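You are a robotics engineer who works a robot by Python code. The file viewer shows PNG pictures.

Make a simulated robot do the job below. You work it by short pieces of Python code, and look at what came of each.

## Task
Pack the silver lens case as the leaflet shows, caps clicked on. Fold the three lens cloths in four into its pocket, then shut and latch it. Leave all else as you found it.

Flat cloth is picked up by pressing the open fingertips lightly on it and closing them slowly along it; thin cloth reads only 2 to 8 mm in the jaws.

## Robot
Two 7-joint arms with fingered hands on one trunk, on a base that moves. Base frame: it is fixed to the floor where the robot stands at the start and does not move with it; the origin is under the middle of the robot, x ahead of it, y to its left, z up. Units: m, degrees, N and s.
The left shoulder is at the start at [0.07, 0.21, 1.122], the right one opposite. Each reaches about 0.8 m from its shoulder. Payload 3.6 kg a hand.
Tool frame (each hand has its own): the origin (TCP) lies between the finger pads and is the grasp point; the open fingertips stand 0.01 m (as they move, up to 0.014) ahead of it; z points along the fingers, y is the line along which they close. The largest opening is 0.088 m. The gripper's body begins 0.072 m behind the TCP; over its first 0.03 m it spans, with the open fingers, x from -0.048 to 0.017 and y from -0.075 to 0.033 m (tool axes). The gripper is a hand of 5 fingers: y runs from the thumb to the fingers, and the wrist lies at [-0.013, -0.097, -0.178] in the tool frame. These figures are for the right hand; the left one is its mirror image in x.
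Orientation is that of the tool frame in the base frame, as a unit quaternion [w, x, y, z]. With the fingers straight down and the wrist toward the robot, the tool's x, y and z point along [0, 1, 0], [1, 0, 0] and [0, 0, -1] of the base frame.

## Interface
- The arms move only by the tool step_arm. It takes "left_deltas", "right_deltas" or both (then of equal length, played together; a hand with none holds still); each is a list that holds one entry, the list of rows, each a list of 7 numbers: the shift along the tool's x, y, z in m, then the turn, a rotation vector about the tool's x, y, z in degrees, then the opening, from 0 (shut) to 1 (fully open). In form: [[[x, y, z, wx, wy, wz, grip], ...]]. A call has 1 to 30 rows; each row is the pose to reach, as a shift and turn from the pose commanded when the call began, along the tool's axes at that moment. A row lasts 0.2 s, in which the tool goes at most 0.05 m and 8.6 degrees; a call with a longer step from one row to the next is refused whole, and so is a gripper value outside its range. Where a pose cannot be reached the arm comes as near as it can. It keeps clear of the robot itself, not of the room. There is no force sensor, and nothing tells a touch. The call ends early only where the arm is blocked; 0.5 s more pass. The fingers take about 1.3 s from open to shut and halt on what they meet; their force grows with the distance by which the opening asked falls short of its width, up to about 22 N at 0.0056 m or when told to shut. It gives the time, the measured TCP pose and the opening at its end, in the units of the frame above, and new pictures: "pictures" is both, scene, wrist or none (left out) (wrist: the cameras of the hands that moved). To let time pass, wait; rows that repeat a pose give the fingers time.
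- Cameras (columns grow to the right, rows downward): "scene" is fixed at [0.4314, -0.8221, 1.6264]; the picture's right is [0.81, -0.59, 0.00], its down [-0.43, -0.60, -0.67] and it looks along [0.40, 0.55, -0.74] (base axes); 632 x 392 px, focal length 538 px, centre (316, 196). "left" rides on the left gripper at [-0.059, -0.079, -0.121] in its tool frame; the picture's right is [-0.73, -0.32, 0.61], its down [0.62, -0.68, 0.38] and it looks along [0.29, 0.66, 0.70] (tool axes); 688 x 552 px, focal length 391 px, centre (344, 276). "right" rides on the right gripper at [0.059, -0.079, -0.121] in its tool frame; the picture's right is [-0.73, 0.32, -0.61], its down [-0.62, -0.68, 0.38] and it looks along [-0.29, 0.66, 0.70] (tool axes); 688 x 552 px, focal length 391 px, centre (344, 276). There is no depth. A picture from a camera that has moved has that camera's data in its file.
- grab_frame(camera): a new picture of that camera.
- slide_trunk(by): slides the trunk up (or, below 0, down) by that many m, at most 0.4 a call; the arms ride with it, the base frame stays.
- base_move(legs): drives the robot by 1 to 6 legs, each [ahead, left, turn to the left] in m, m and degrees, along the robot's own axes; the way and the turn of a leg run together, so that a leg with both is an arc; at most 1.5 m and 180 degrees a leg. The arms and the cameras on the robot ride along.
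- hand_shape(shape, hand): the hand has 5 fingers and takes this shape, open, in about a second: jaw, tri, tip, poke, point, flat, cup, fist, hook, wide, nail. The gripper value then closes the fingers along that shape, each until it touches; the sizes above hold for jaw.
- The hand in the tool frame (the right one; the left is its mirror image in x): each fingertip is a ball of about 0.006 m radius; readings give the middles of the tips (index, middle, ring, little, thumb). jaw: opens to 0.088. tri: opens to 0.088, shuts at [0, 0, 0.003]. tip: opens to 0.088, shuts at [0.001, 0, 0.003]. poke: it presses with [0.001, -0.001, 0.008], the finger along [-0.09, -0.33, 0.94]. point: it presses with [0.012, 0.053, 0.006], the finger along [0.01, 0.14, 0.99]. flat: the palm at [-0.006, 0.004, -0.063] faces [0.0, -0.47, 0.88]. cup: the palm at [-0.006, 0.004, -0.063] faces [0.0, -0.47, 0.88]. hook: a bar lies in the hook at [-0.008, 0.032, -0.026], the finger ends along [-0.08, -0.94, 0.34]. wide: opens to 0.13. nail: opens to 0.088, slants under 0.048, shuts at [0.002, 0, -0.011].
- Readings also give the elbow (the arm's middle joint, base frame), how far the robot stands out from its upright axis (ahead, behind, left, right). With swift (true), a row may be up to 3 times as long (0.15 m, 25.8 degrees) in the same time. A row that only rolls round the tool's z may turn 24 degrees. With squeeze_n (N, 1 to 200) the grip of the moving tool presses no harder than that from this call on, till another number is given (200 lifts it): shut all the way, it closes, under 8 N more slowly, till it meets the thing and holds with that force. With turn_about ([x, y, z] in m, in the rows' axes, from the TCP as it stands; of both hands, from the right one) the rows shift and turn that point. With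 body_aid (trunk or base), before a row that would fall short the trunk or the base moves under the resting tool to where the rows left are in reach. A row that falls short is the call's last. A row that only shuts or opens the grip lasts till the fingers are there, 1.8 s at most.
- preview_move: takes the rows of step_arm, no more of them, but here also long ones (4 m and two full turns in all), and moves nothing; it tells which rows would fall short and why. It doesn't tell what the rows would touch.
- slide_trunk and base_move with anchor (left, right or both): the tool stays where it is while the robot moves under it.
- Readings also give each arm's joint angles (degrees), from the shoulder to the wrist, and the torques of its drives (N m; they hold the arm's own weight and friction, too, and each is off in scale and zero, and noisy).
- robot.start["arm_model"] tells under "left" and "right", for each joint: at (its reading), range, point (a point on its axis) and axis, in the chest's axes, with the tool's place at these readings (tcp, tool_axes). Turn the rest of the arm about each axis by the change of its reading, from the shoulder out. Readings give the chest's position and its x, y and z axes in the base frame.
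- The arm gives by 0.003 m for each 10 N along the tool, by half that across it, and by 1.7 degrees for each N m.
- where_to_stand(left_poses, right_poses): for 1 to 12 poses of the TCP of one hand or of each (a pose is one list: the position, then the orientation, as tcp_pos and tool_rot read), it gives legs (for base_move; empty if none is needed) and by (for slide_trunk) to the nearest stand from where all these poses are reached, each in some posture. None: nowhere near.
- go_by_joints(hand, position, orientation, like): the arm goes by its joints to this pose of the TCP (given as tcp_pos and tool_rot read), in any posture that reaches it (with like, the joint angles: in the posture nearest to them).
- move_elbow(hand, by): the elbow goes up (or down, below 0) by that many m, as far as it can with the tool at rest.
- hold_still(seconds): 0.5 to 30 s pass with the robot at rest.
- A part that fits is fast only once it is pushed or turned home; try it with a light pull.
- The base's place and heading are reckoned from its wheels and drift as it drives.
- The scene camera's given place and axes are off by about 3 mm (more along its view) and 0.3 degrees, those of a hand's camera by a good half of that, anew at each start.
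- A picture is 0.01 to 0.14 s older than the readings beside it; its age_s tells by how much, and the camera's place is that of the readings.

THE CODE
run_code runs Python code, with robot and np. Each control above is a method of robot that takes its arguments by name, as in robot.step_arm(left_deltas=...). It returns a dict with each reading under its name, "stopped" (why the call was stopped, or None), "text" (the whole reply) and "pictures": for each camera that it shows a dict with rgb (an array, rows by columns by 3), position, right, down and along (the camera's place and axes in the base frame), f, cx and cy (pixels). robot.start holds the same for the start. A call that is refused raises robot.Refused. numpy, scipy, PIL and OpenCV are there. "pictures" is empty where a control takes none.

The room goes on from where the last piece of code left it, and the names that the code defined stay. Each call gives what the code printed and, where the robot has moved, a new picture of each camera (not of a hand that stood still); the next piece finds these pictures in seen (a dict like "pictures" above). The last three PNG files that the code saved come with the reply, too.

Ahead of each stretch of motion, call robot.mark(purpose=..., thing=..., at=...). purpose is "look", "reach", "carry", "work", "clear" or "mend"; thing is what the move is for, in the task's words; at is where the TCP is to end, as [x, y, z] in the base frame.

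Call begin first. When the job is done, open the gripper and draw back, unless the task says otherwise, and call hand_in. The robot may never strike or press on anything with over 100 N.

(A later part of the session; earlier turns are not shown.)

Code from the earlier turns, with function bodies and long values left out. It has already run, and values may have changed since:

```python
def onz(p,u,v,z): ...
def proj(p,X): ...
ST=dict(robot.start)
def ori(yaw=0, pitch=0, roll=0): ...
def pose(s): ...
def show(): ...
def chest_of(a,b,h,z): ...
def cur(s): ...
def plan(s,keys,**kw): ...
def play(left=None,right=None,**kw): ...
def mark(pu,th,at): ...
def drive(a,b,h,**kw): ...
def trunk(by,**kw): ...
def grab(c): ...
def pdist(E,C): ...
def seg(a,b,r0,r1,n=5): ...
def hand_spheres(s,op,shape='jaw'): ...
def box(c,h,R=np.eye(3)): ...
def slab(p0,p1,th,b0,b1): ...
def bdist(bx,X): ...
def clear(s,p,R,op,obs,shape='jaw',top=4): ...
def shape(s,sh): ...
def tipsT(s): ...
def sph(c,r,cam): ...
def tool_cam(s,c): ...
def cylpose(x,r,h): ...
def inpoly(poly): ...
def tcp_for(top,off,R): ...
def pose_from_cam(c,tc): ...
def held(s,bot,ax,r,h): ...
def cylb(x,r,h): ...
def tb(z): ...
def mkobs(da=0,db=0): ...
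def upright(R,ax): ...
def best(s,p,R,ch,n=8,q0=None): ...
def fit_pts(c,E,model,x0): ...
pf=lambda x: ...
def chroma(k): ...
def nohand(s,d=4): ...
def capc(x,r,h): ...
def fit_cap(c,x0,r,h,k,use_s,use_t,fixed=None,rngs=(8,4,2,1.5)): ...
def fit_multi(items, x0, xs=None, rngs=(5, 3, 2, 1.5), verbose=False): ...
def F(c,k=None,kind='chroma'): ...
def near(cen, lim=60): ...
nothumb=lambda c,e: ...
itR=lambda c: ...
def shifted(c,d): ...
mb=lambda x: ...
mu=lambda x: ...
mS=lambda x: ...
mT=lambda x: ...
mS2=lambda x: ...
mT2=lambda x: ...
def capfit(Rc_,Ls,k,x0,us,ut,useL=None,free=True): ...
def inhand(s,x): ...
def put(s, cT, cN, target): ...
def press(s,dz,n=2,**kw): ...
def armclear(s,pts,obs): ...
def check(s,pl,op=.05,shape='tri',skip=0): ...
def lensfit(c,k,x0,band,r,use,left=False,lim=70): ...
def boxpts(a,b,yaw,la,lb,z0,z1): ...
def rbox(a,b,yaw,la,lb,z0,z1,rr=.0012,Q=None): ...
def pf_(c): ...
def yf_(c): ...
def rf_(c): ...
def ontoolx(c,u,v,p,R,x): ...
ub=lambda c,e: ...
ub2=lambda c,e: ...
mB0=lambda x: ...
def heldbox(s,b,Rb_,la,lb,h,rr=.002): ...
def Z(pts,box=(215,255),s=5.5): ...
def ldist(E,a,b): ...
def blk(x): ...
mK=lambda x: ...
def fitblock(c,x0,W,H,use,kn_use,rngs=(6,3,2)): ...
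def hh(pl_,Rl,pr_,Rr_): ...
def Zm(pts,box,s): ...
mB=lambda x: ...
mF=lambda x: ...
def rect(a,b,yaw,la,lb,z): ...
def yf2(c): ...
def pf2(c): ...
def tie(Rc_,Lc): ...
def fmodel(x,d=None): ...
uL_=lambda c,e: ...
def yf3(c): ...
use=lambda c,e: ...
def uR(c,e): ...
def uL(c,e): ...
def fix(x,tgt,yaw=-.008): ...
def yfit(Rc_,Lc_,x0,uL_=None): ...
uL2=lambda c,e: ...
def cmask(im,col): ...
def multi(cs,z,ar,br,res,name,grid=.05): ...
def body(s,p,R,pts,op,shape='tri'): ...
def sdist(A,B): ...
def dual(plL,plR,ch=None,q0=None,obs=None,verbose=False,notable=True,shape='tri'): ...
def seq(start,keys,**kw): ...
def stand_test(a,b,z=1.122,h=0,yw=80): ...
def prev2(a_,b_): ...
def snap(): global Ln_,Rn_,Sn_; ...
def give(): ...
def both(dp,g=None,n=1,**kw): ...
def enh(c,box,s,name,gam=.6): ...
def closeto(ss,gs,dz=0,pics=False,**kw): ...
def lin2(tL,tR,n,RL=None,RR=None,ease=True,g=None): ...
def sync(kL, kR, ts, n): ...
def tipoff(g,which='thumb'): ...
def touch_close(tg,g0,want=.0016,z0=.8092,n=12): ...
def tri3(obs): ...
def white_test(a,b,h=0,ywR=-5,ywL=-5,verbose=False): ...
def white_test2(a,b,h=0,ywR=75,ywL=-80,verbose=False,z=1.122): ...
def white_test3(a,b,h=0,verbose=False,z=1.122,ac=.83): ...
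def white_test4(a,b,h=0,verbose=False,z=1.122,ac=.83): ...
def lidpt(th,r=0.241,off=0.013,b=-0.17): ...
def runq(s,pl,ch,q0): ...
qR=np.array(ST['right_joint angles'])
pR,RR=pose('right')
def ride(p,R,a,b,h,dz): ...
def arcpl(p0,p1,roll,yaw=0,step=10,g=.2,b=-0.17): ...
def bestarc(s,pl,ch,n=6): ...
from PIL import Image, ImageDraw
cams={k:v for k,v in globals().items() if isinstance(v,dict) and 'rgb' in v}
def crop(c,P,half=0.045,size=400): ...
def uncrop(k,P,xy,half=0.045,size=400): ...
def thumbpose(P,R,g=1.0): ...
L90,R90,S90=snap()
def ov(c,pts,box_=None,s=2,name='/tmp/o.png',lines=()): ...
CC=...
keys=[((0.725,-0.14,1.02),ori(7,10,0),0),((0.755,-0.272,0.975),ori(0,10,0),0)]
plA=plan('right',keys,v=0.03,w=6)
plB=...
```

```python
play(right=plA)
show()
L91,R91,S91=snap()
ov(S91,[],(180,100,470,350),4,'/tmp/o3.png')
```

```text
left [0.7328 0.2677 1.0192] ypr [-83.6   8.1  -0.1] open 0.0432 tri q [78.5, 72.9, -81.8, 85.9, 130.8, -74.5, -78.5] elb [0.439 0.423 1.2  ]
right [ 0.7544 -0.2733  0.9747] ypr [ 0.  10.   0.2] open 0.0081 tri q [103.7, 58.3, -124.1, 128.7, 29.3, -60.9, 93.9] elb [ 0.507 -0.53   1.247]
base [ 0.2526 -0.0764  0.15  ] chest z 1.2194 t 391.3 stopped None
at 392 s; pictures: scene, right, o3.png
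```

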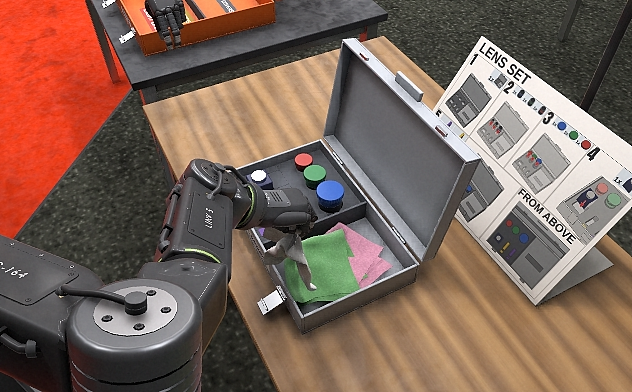

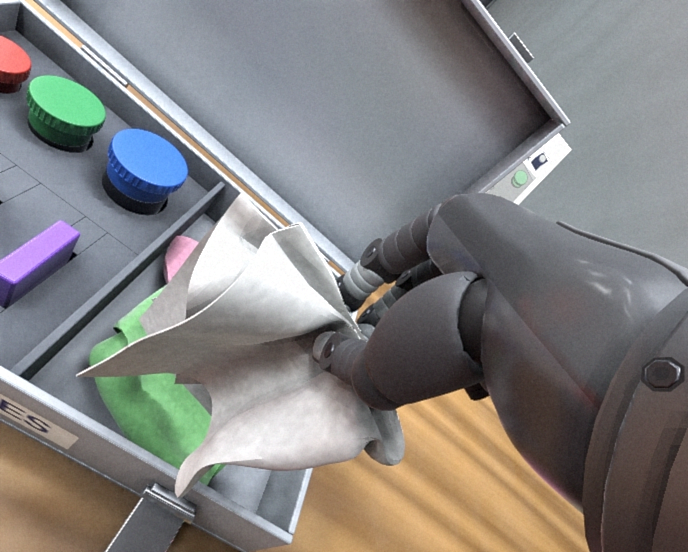

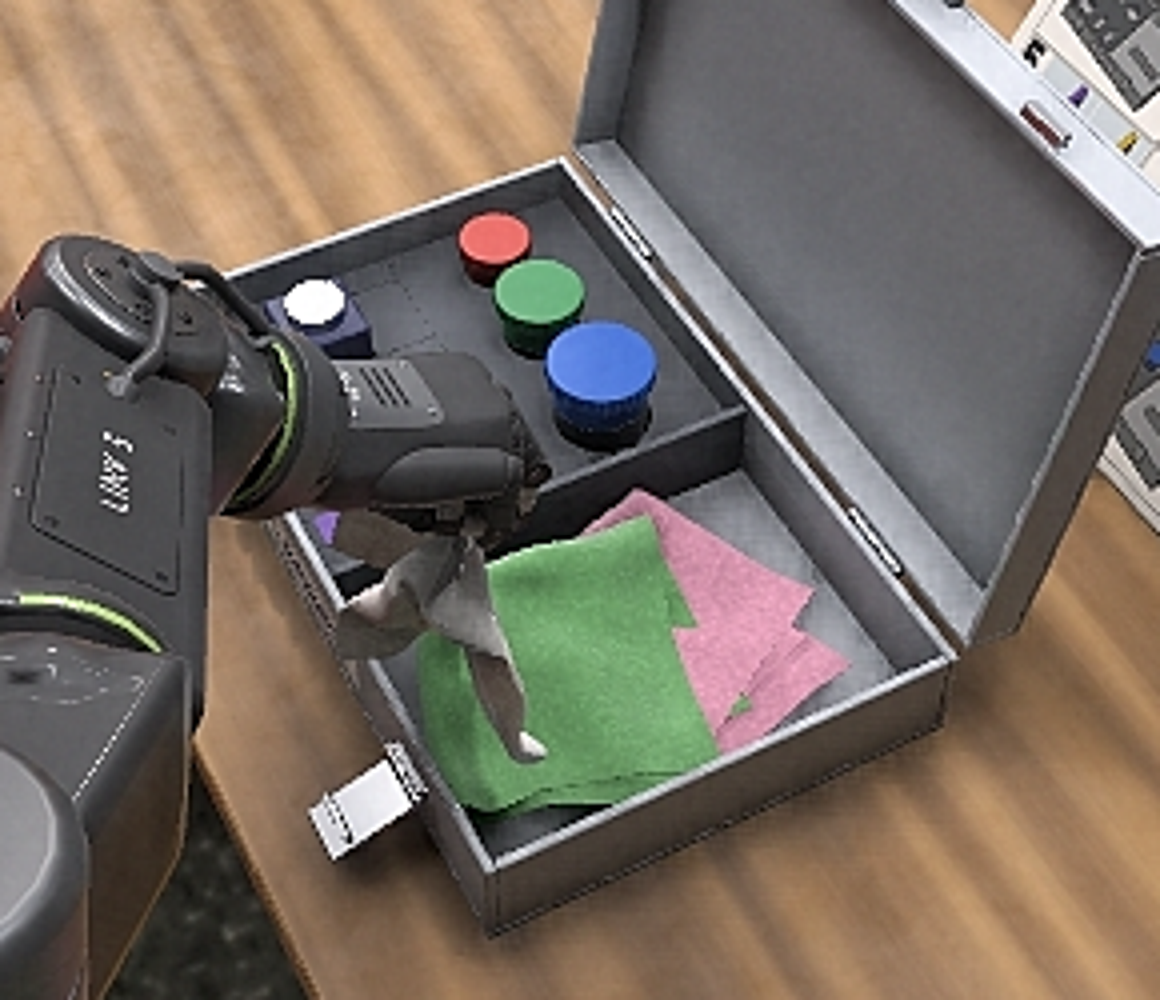

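```python
p91,Rr91=pose('right')
p90=np.array([0.6878,0.0677,1.0442]);Rr90=ori(21.5,9.7,-0.1)
def to91(X): return p91+Rr91@Rr90.T@(X-p90)
for nm,l,r in (('far left low',(440,213),(140,322)),('thumb left',(474,124),(78,363)),('spine left a',(345,27),(306,221)),('spine left b',(312,48),(244,193)),('thumb inner corner',(424,149),(174,382))):
    X,e=tri3([(L90,l),(R90,r)]);print(nm,to91(X).round(3),e)
print('thumb right',tri3([(S91,(265.5,263.5)),(R91,(178,496))]))
for z in (0.86,0.87,0.88,0.89): print('far right',onz(S91,313.7,288,z))
print('spine right',tri3([(S91,(303,258)),(R91,(390,462))]))
```

```text
far left low [ 0.783 -0.211  0.868] [0.0003, 0.0003]
thumb left [ 0.731 -0.204  0.902] [0.0007, 0.0007]
spine left a [ 0.755 -0.228  1.003] [0.0087, 0.0087]
spine left b [ 0.771 -0.213  1.   ] [0.0062, 0.0062]
thumb inner corner [ 0.752 -0.242  0.893] [0.0004, 0.0004]
thumb right (array([ 0.7075, -0.2649,  0.9085]), [0.0006, 0.0006])
far right [ 0.7701 -0.3146  0.86  ]
far right [ 0.7671 -0.3203  0.87  ]
far right [ 0.7642 -0.326   0.88  ]
far right [ 0.7613 -0.3317  0.89  ]
spine right (array([ 0.7435, -0.3223,  0.9637]), [0.0063, 0.0063])
at 392 s; pictures: none, as the robot has not moved
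```

```python
bb=-0.276
keys=[((0.70,bb,0.968),ori(0,12,0),0),((0.69,bb,0.950),ori(0,12,0),0),((0.76,bb,0.928),ori(0,10,0),0),((0.82,bb,0.888),ori(0,3,0),0),((0.89,bb,0.855),ori(0,-10,0),0)]
plB=plan('right',keys,v=0.016,w=6,blend=0.02);print(len(plB))
if check('right',plB,op=0.01):
    mark('carry','white lens cloth',(0.89,bb,0.855))
    play(right=plB)
show()
L92,R92,S92=snap()
ov(S92,[],(180,100,470,350),4,'/tmp/o3.png')
```

```text
21
every row is in reach | hand (0.0273, 'fingers', 'caseB') | arm (0.129, 'lidT') | margin 4.2 end q [  91.   28. -129.   68.   81.  -35.   53.] elbow [ 0.61 -0.4   1.21]
left [0.7327 0.2681 1.0193] ypr [-83.6   8.1  -0.1] open 0.0432 tri q [78.5, 73.0, -81.8, 86.1, 130.8, -74.4, -78.5] elb [0.439 0.424 1.201]
right [ 0.8895 -0.2768  0.8555] ypr [  0.  -10.   -0.2] open 0.0081 tri q [86.9, 31.3, -119.5, 69.5, 74.2, -40.4, 53.0] elb [ 0.6   -0.419  1.191]
base [ 0.2526 -0.0764  0.15  ] chest z 1.2199 t 396.5 stopped None
at 397 s; pictures: scene, right, o3.png
```

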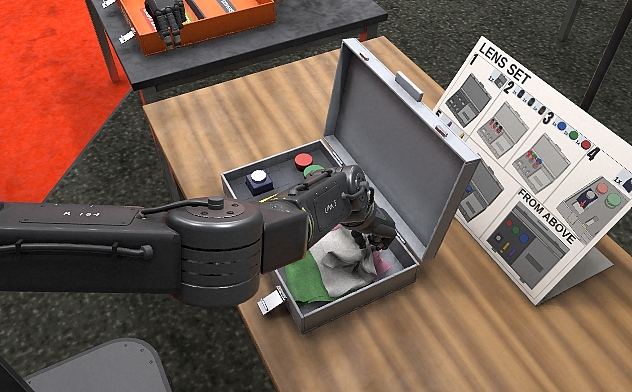

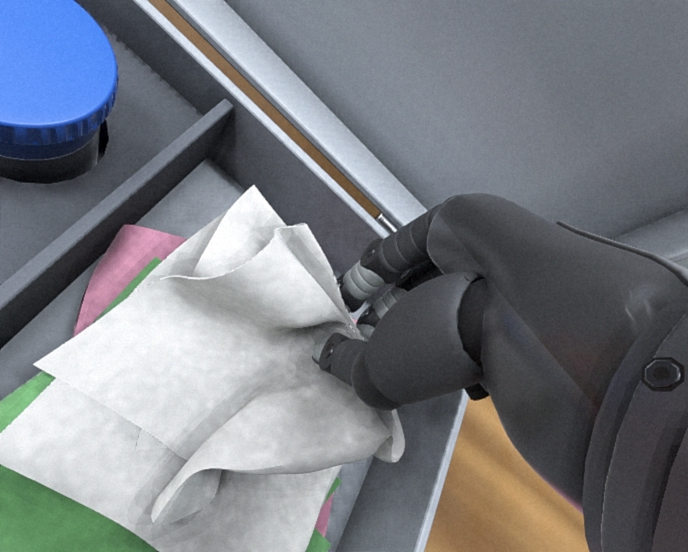

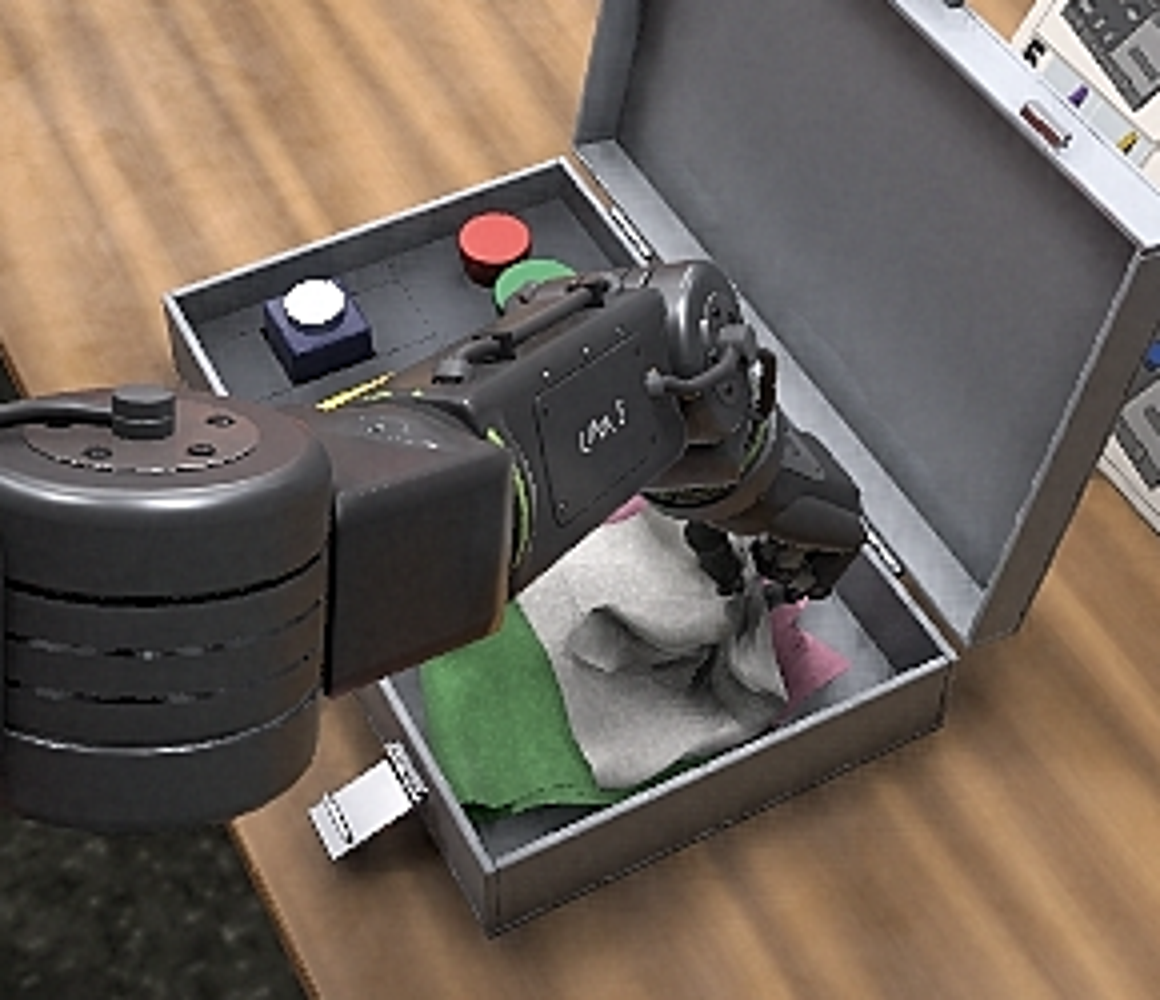

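```python
p,Rc=cur('right')
pl0=[(np.array([0.892,bb,0.850]),ori(0,-10,0),0.0),(np.array([0.893,bb,0.848]),ori(0,-10,0),0.3)]
keys=[((0.922,bb,0.868),ori(0,-5,0),0.3),((0.925,bb,0.90),ori(0,2,0),0.35),((0.90,-0.262,0.965),ori(0,8,5),0.4)]
pl1=seq(pl0[-1],keys,v=0.016,w=5,blend=0.015)
pl=pl0+[pl0[-1]]*2+pl1
if check('right',pl,op=0.03):
    mark('clear','white lens cloth',(0.90,-0.262,0.965))
    play(right=pl)
show()
L93,R93,S93=snap()
ov(S93,[],(180,100,470,350),4,'/tmp/o3.png')
```

```text
every row is in reach | hand (0.0065, 'fingers', 'caseB') | arm (0.115, 'lidT') | margin 27.1 end q [  97.   42. -117.   90.   49.  -40.   77.] elbow [ 0.57 -0.47  1.24]
left [0.7328 0.2679 1.0193] ypr [-83.6   8.1  -0.1] open 0.0432 tri q [78.5, 73.0, -81.8, 86.0, 130.8, -74.4, -78.5] elb [0.439 0.424 1.201]
right [ 0.8995 -0.2633  0.9654] ypr [-0.1  7.9  4.9] open 0.0342 tri q [96.2, 42.8, -115.8, 91.4, 48.5, -41.0, 76.6] elb [ 0.569 -0.47   1.233]
base [ 0.2526 -0.0764  0.15  ] chest z 1.2197 t 400.1 stopped None
at 400 s; pictures: scene, right, o3.png
```

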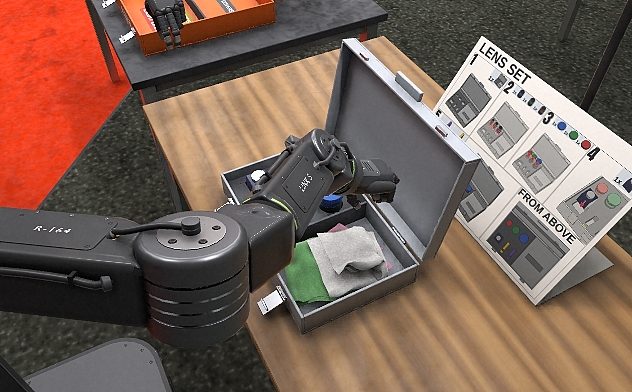

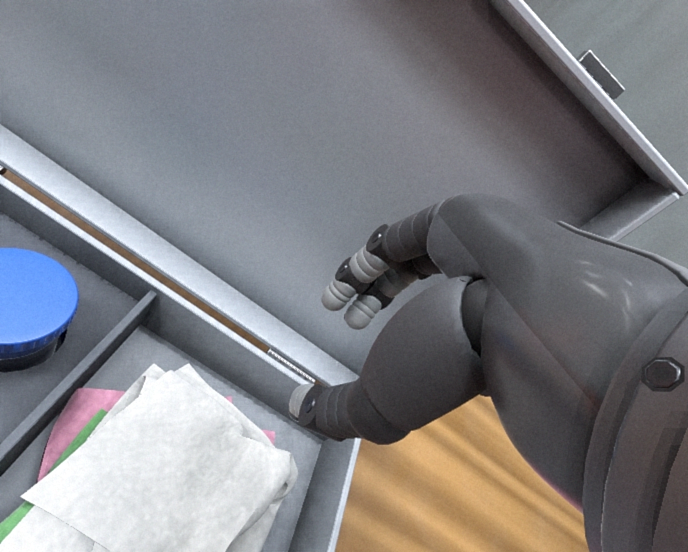

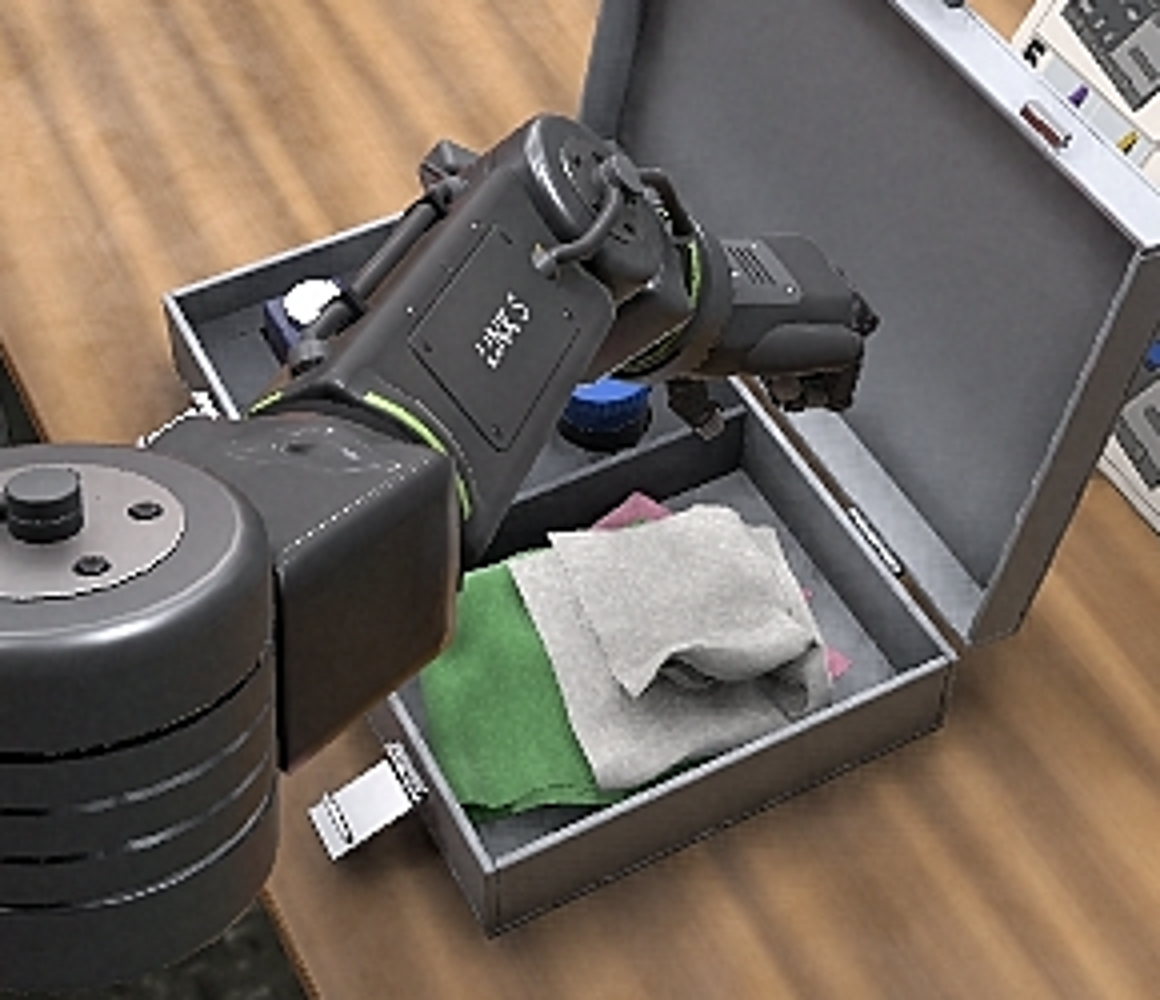

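```python
Ss=[grab('scene') for _ in range(6)]
Ss=[s if 'rgb' in s else s['pictures']['scene'] for s in Ss]
Sa=dict(Ss[0]);Sa['rgb']=np.mean([s['rgb'] for s in Ss],0).astype(np.uint8);S93a=Sa
enh(Sa,(295,215,405,310),11,'/tmp/o1.png',gam=0.8)
enh(R93,(0,340,340,552),4,'/tmp/o2.png',gam=1.8)
enh(R92,(0,170,420,552),3,'/tmp/o3.png',gam=1.6)
```

```text
at 400 s; pictures: o1.png, o2.png, o3.png
```

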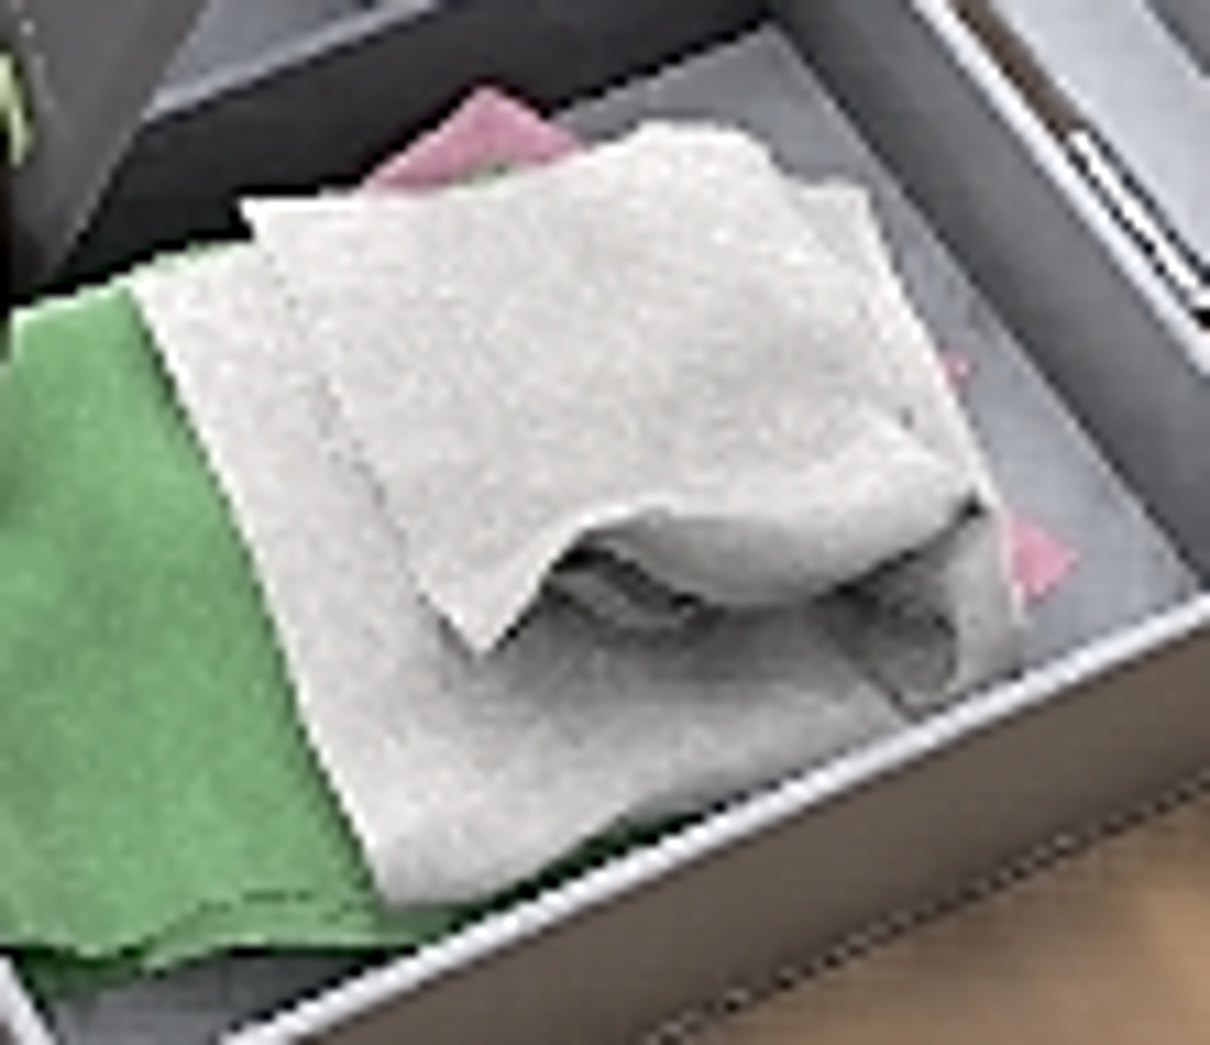

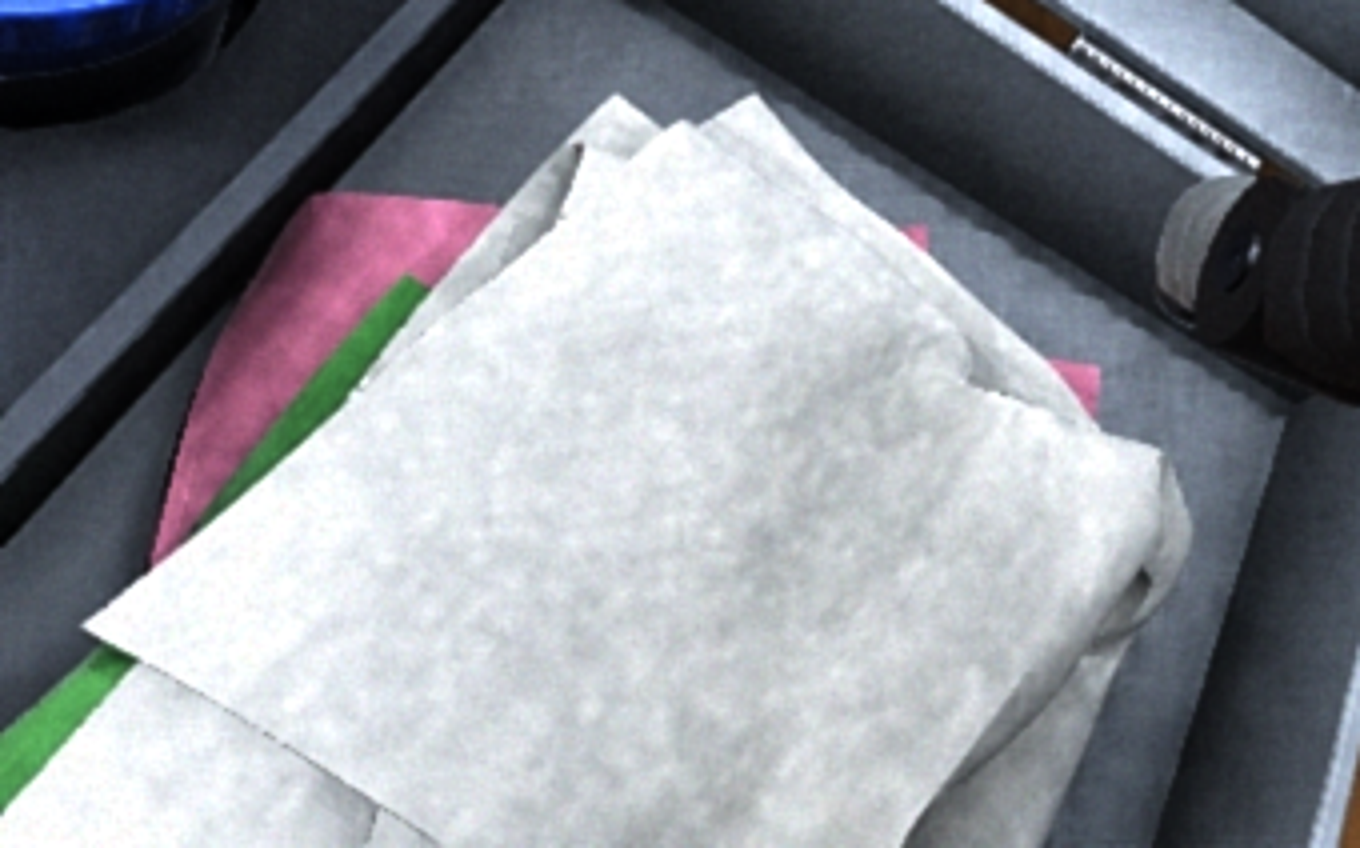

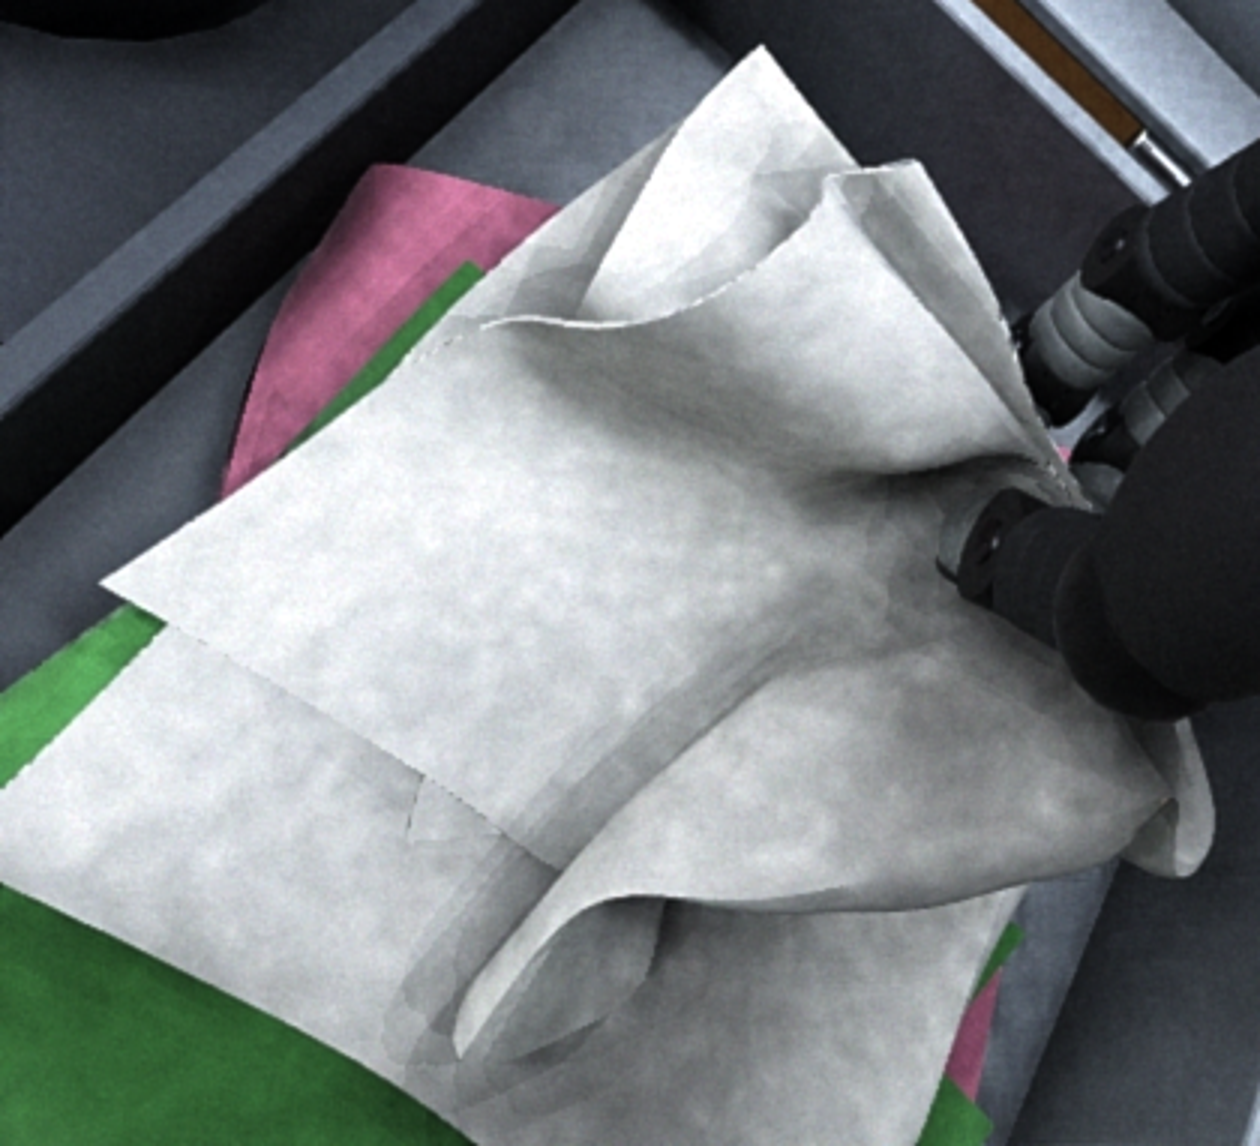

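```python
def s11(x,y): return (295+x/11-.5,215+y/11-.5)
def r4(x,y): return (x/4-.5,340+y/4-.5)
def r3(x,y): return (x/3-.5,170+y/3-.5)
def s4(x,y): return (180+x/4-.5,100+y/4-.5)
print('top corner',tri3([(S93a,s11(242,203)),(R93,r4(82,627))]))
print('centre knob',tri3([(S93a,s11(975,500)),(R93,r4(1160,452))]))
print('spine left outer',tri3([(S93a,s11(862,188)),(R93,r4(755,93))]))
print('pink corner',tri3([(S93a,s11(485,88)),(R93,r4(318,195))]))
print('pink corner2',tri3([(S93a,s11(1080,555)),(R93,r4(1100,368))]))
print('92 tip',tri3([(S92,s4(568,640)),(R92,r3(460,1055))]), tri3([(S92,s4(610,670)),(R92,r3(460,1055))]))
print('92 ridge',tri3([(S92,s4(605,603)),(R92,r3(600,905))]))
for nm,xy in (('tip',(480,655)),('ridge',(650,510)),('tube side',(770,590)),('bottom front right',(390,905)),('bottom front left',(128,285)),('under',(650,625))):
    print(nm,[onz(S93a,*s11(*xy),z).round(3) for z in (0.825,0.84,0.855)])
```

```text
top corner (array([ 0.8367, -0.2007,  0.8416]), [0.0013, 0.0013])
centre knob (array([ 0.9118, -0.3111,  0.8447]), [0.0012, 0.0012])
spine left outer (array([ 0.9436, -0.2288,  0.8149]), [0.0006, 0.0006])
pink corner (array([ 0.8909, -0.1875,  0.8275]), [0.0007, 0.0007])
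pink corner2 (array([ 0.937 , -0.3089,  0.809 ]), [0.0003, 0.0003])
92 tip (array([ 0.8155, -0.2572,  0.8407]), [0.0, 0.0]) (array([ 0.8218, -0.2661,  0.8245]), [0.0094, 0.0094])
92 ridge (array([ 0.8335, -0.257 ,  0.8565]), [0.0006, 0.0006])
tip [array([ 0.832, -0.289,  0.825]), array([ 0.827, -0.298,  0.84 ]), array([ 0.822, -0.306,  0.855])]
ridge [array([ 0.871, -0.277,  0.825]), array([ 0.865, -0.286,  0.84 ]), array([ 0.859, -0.295,  0.855])]
tube side [array([ 0.88 , -0.3  ,  0.825]), array([ 0.874, -0.308,  0.84 ]), array([ 0.868, -0.317,  0.855])]
bottom front right [array([ 0.797, -0.323,  0.825]), array([ 0.792, -0.331,  0.84 ]), array([ 0.788, -0.339,  0.855])]
bottom front left [array([ 0.816, -0.195,  0.825]), array([ 0.811, -0.206,  0.84 ]), array([ 0.806, -0.216,  0.855])]
under [array([ 0.86 , -0.297,  0.825]), array([ 0.854, -0.305,  0.84 ]), array([ 0.848, -0.314,  0.855])]
at 400 s; pictures: none, as the robot has not moved
```

```python
ov(S93a,[],(385,62,435,112),20,'/tmp/o1.png')
ov(L90,[],(80,140,135,195),18,'/tmp/o2.png')
lst=[]
for k,c in cams.items():
    try: r=crop(c,(1.012,-0.172,1.092),half=0.06)
    except Exception as e: r=None
    if r: lst.append((r[1],k,r[0]))
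lst.sort(key=lambda x:x[0]);print([(round(float(d),2),k) for d,k,_ in lst[:30]])
M=Image.new('RGB',(1600,1200))
for i,(d,k,im) in enumerate(lst[:12]):
    ImageDraw.Draw(im).text((5,5),k,fill=(255,0,0));M.paste(im,(400*(i%4),400*(i//4)))
M.save('/tmp/m1.png')
```

```text
[(0.3, 'R59'), (0.55, 'L30'), (0.55, 'L29'), (0.55, 'L32'), (0.55, 'L41'), (0.55, 'L31'), (0.55, 'L44'), (0.55, 'L31s'), (0.55, 'L41s'), (0.55, 'L32s'), (0.55, 'L47'), (0.55, 'L49'), (0.55, 'L50'), (0.55, 'L51'), (0.55, 'L48'), (0.55, 'L43'), (0.55, 'L42'), (0.6, 'L1'), (0.81, 'S0T'), (0.81, 'S1'), (0.81, 'Sx'), (0.81, 'S2'), (0.81, 'S41'), (0.81, 'S44'), (0.81, 'S53'), (0.81, 'S54'), (0.81, 'S55'), (0.81, 'S56'), (0.81, 'S57'), (0.81, 'S59')]
at 400 s; pictures: o1.png, o2.png, m1.png
```

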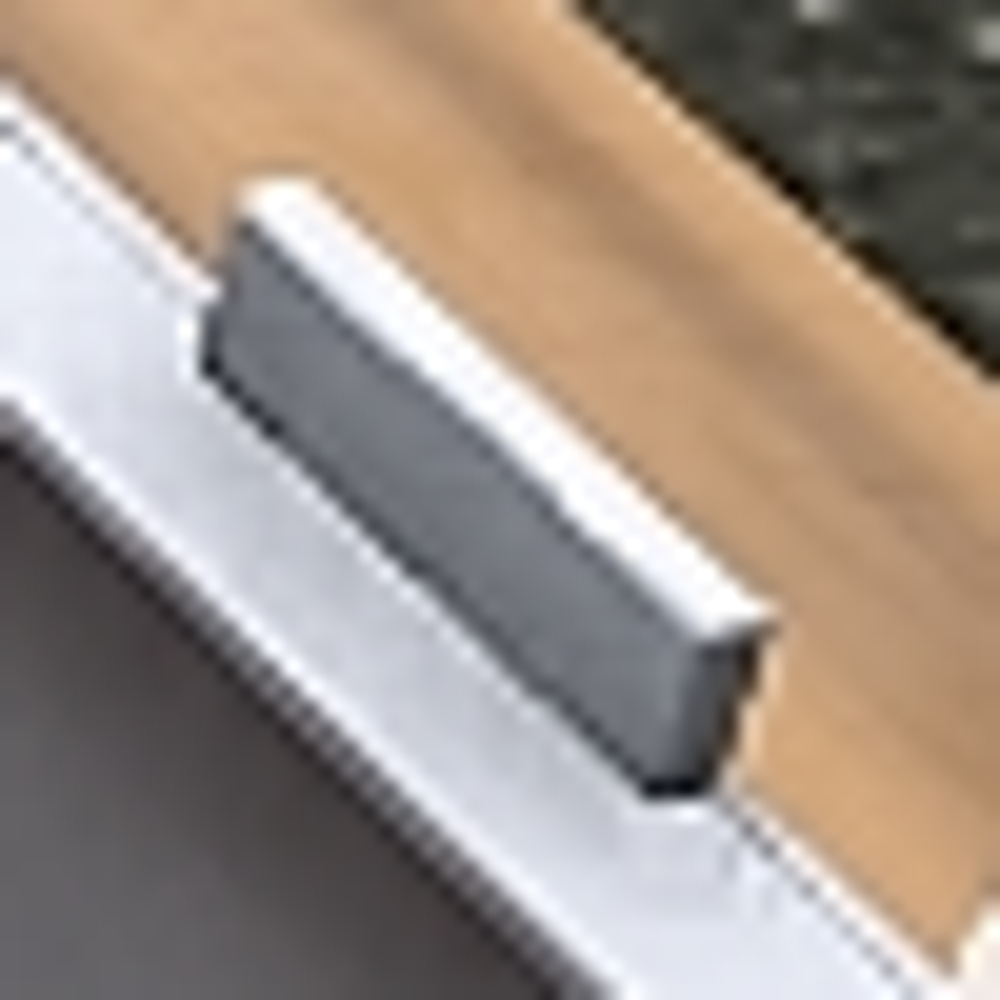

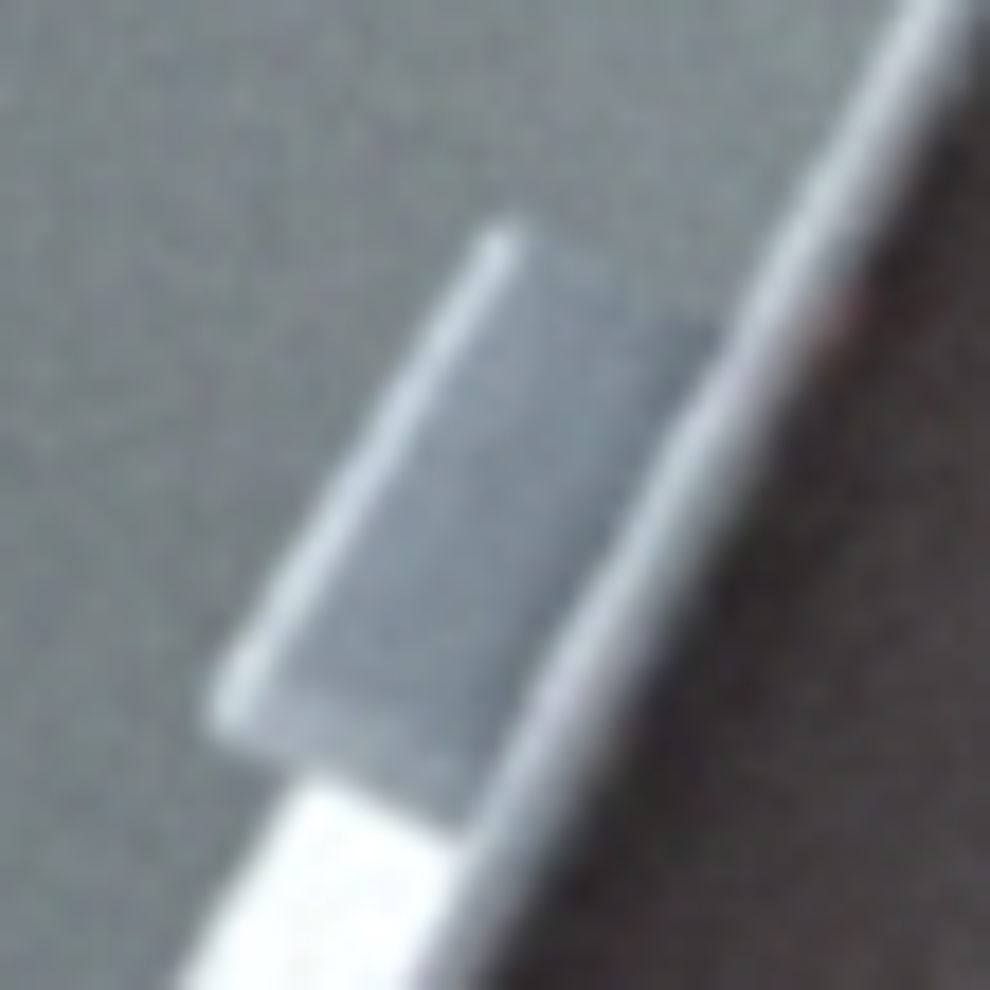

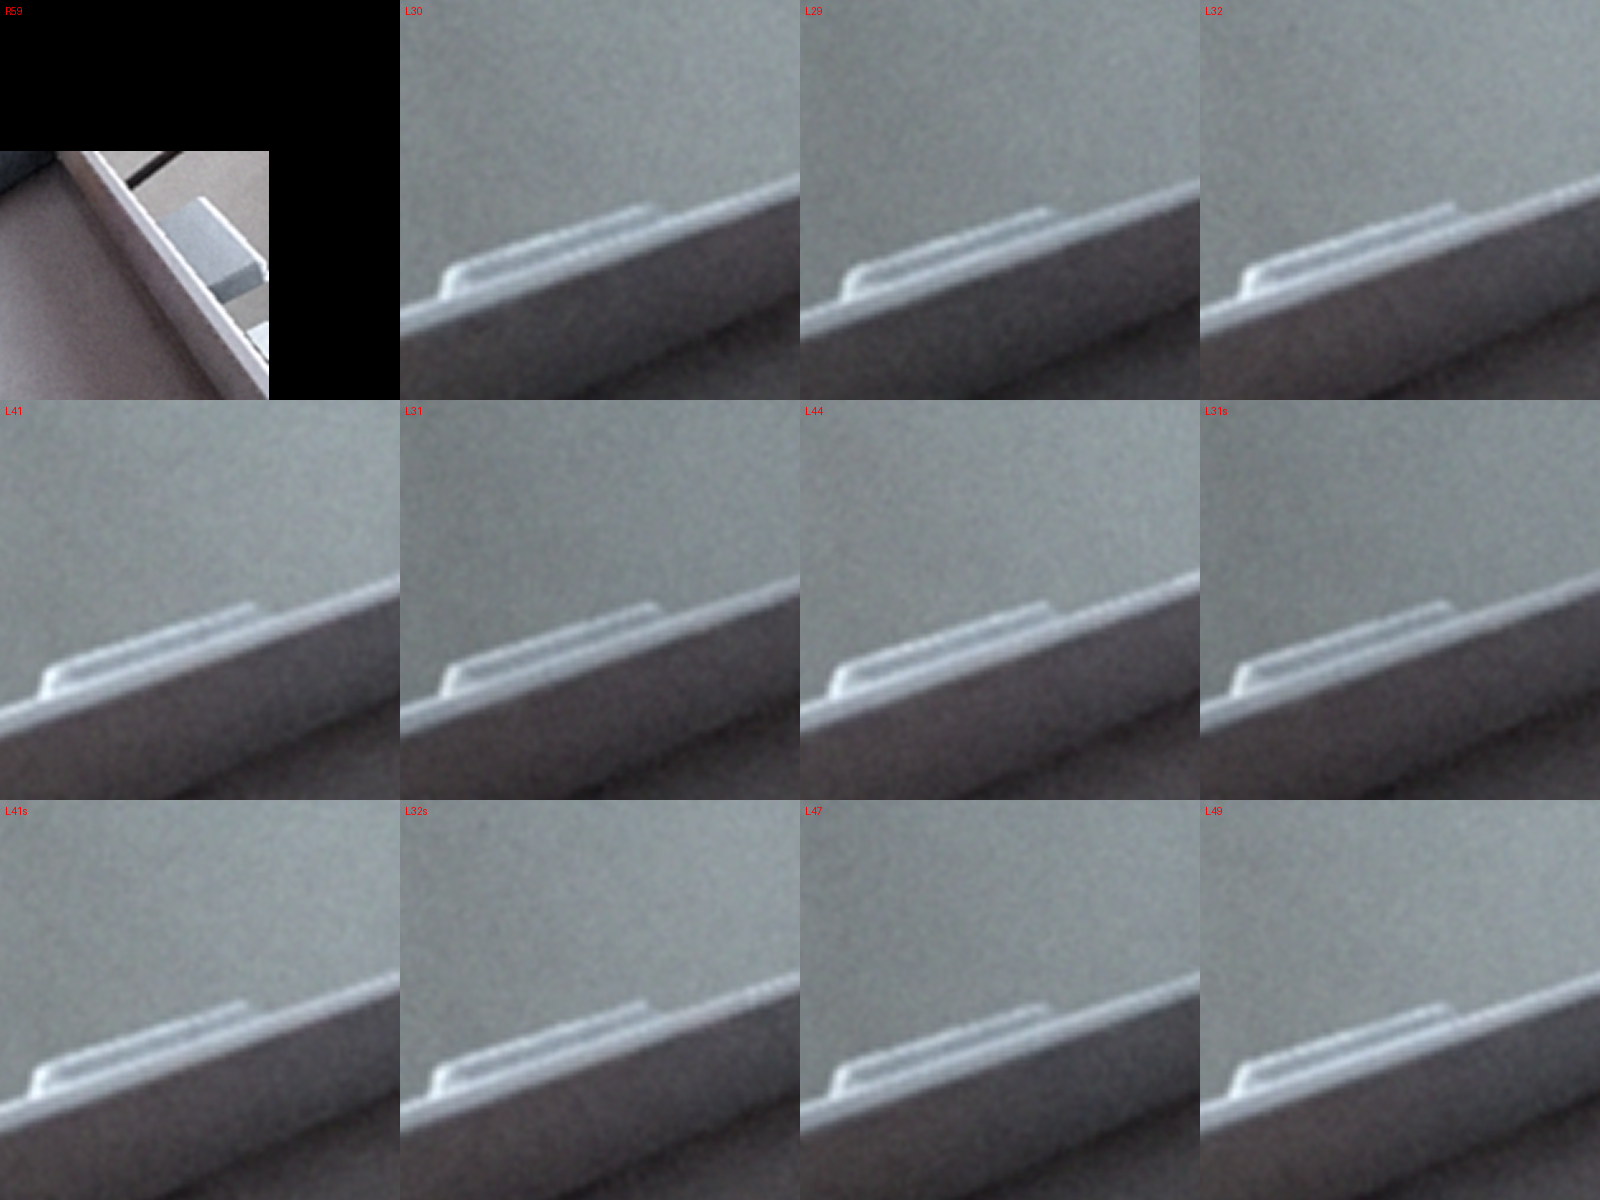

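```python
def s20(x,y): return (385+x/20-.5,62+y/20-.5)
def l18(x,y): return (80+x/18-.5,140+y/18-.5)
Pt=(1.012,-0.172,1.092)
print('tab top inner right',tri3([(S93a,s20(700,640)),(L90,l18(520,222))]), tri3([(S93a,s20(700,640)),(L90,l18(520,222)),uncrop('R59',Pt,(260,260),half=.06)]))
print('tab top inner left',tri3([(S93a,s20(238,205)),(L90,l18(255,665))]), tri3([(S93a,s20(238,205)),(L90,l18(255,665)),uncrop('R59',Pt,(200,197),half=.06)]))
print('tab top outer left',tri3([(S93a,s20(305,178)),(L90,l18(205,720))]))
# lid corner, hinge at this stand
ov(R93,[(0.9605,b,0.856) for b in (-0.26,-0.27,-0.28,-0.29,-0.30,-0.31)]+[(0.959,-0.355,0.854),(1.0015,-0.355,1.083)],(240,320,400,460),6,'/tmp/o1.png')
ov(R93,[(1.0015,-0.355,1.083),(1.027,-0.355,1.079)],(540,20,688,260),4,'/tmp/o2.png')
ov(R91,[(1.0015,-0.355,1.083),(1.027,-0.355,1.079),(0.9605,-0.08,0.856),(0.9605,-0.06,0.856),(0.73,-0.355,0.854),(0.726,-0.302,0.831),(0.726,-0.274,0.831)],None,2,'/tmp/o3.png')
```

```text
tab top inner right (array([ 1.0197, -0.2047,  1.0969]), [0.001, 0.001]) (array([ 1.0215, -0.2055,  1.0957]), [0.0024, 0.0018, 0.0028])
tab top inner left (array([ 1.0201, -0.1371,  1.0968]), [0.0011, 0.0011]) (array([ 1.0219, -0.1378,  1.0957]), [0.0023, 0.0017, 0.0027])
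tab top outer left (array([ 1.0267, -0.1372,  1.0972]), [0.0012, 0.0012])
at 400 s; pictures: o1.png, o2.png, o3.png
```

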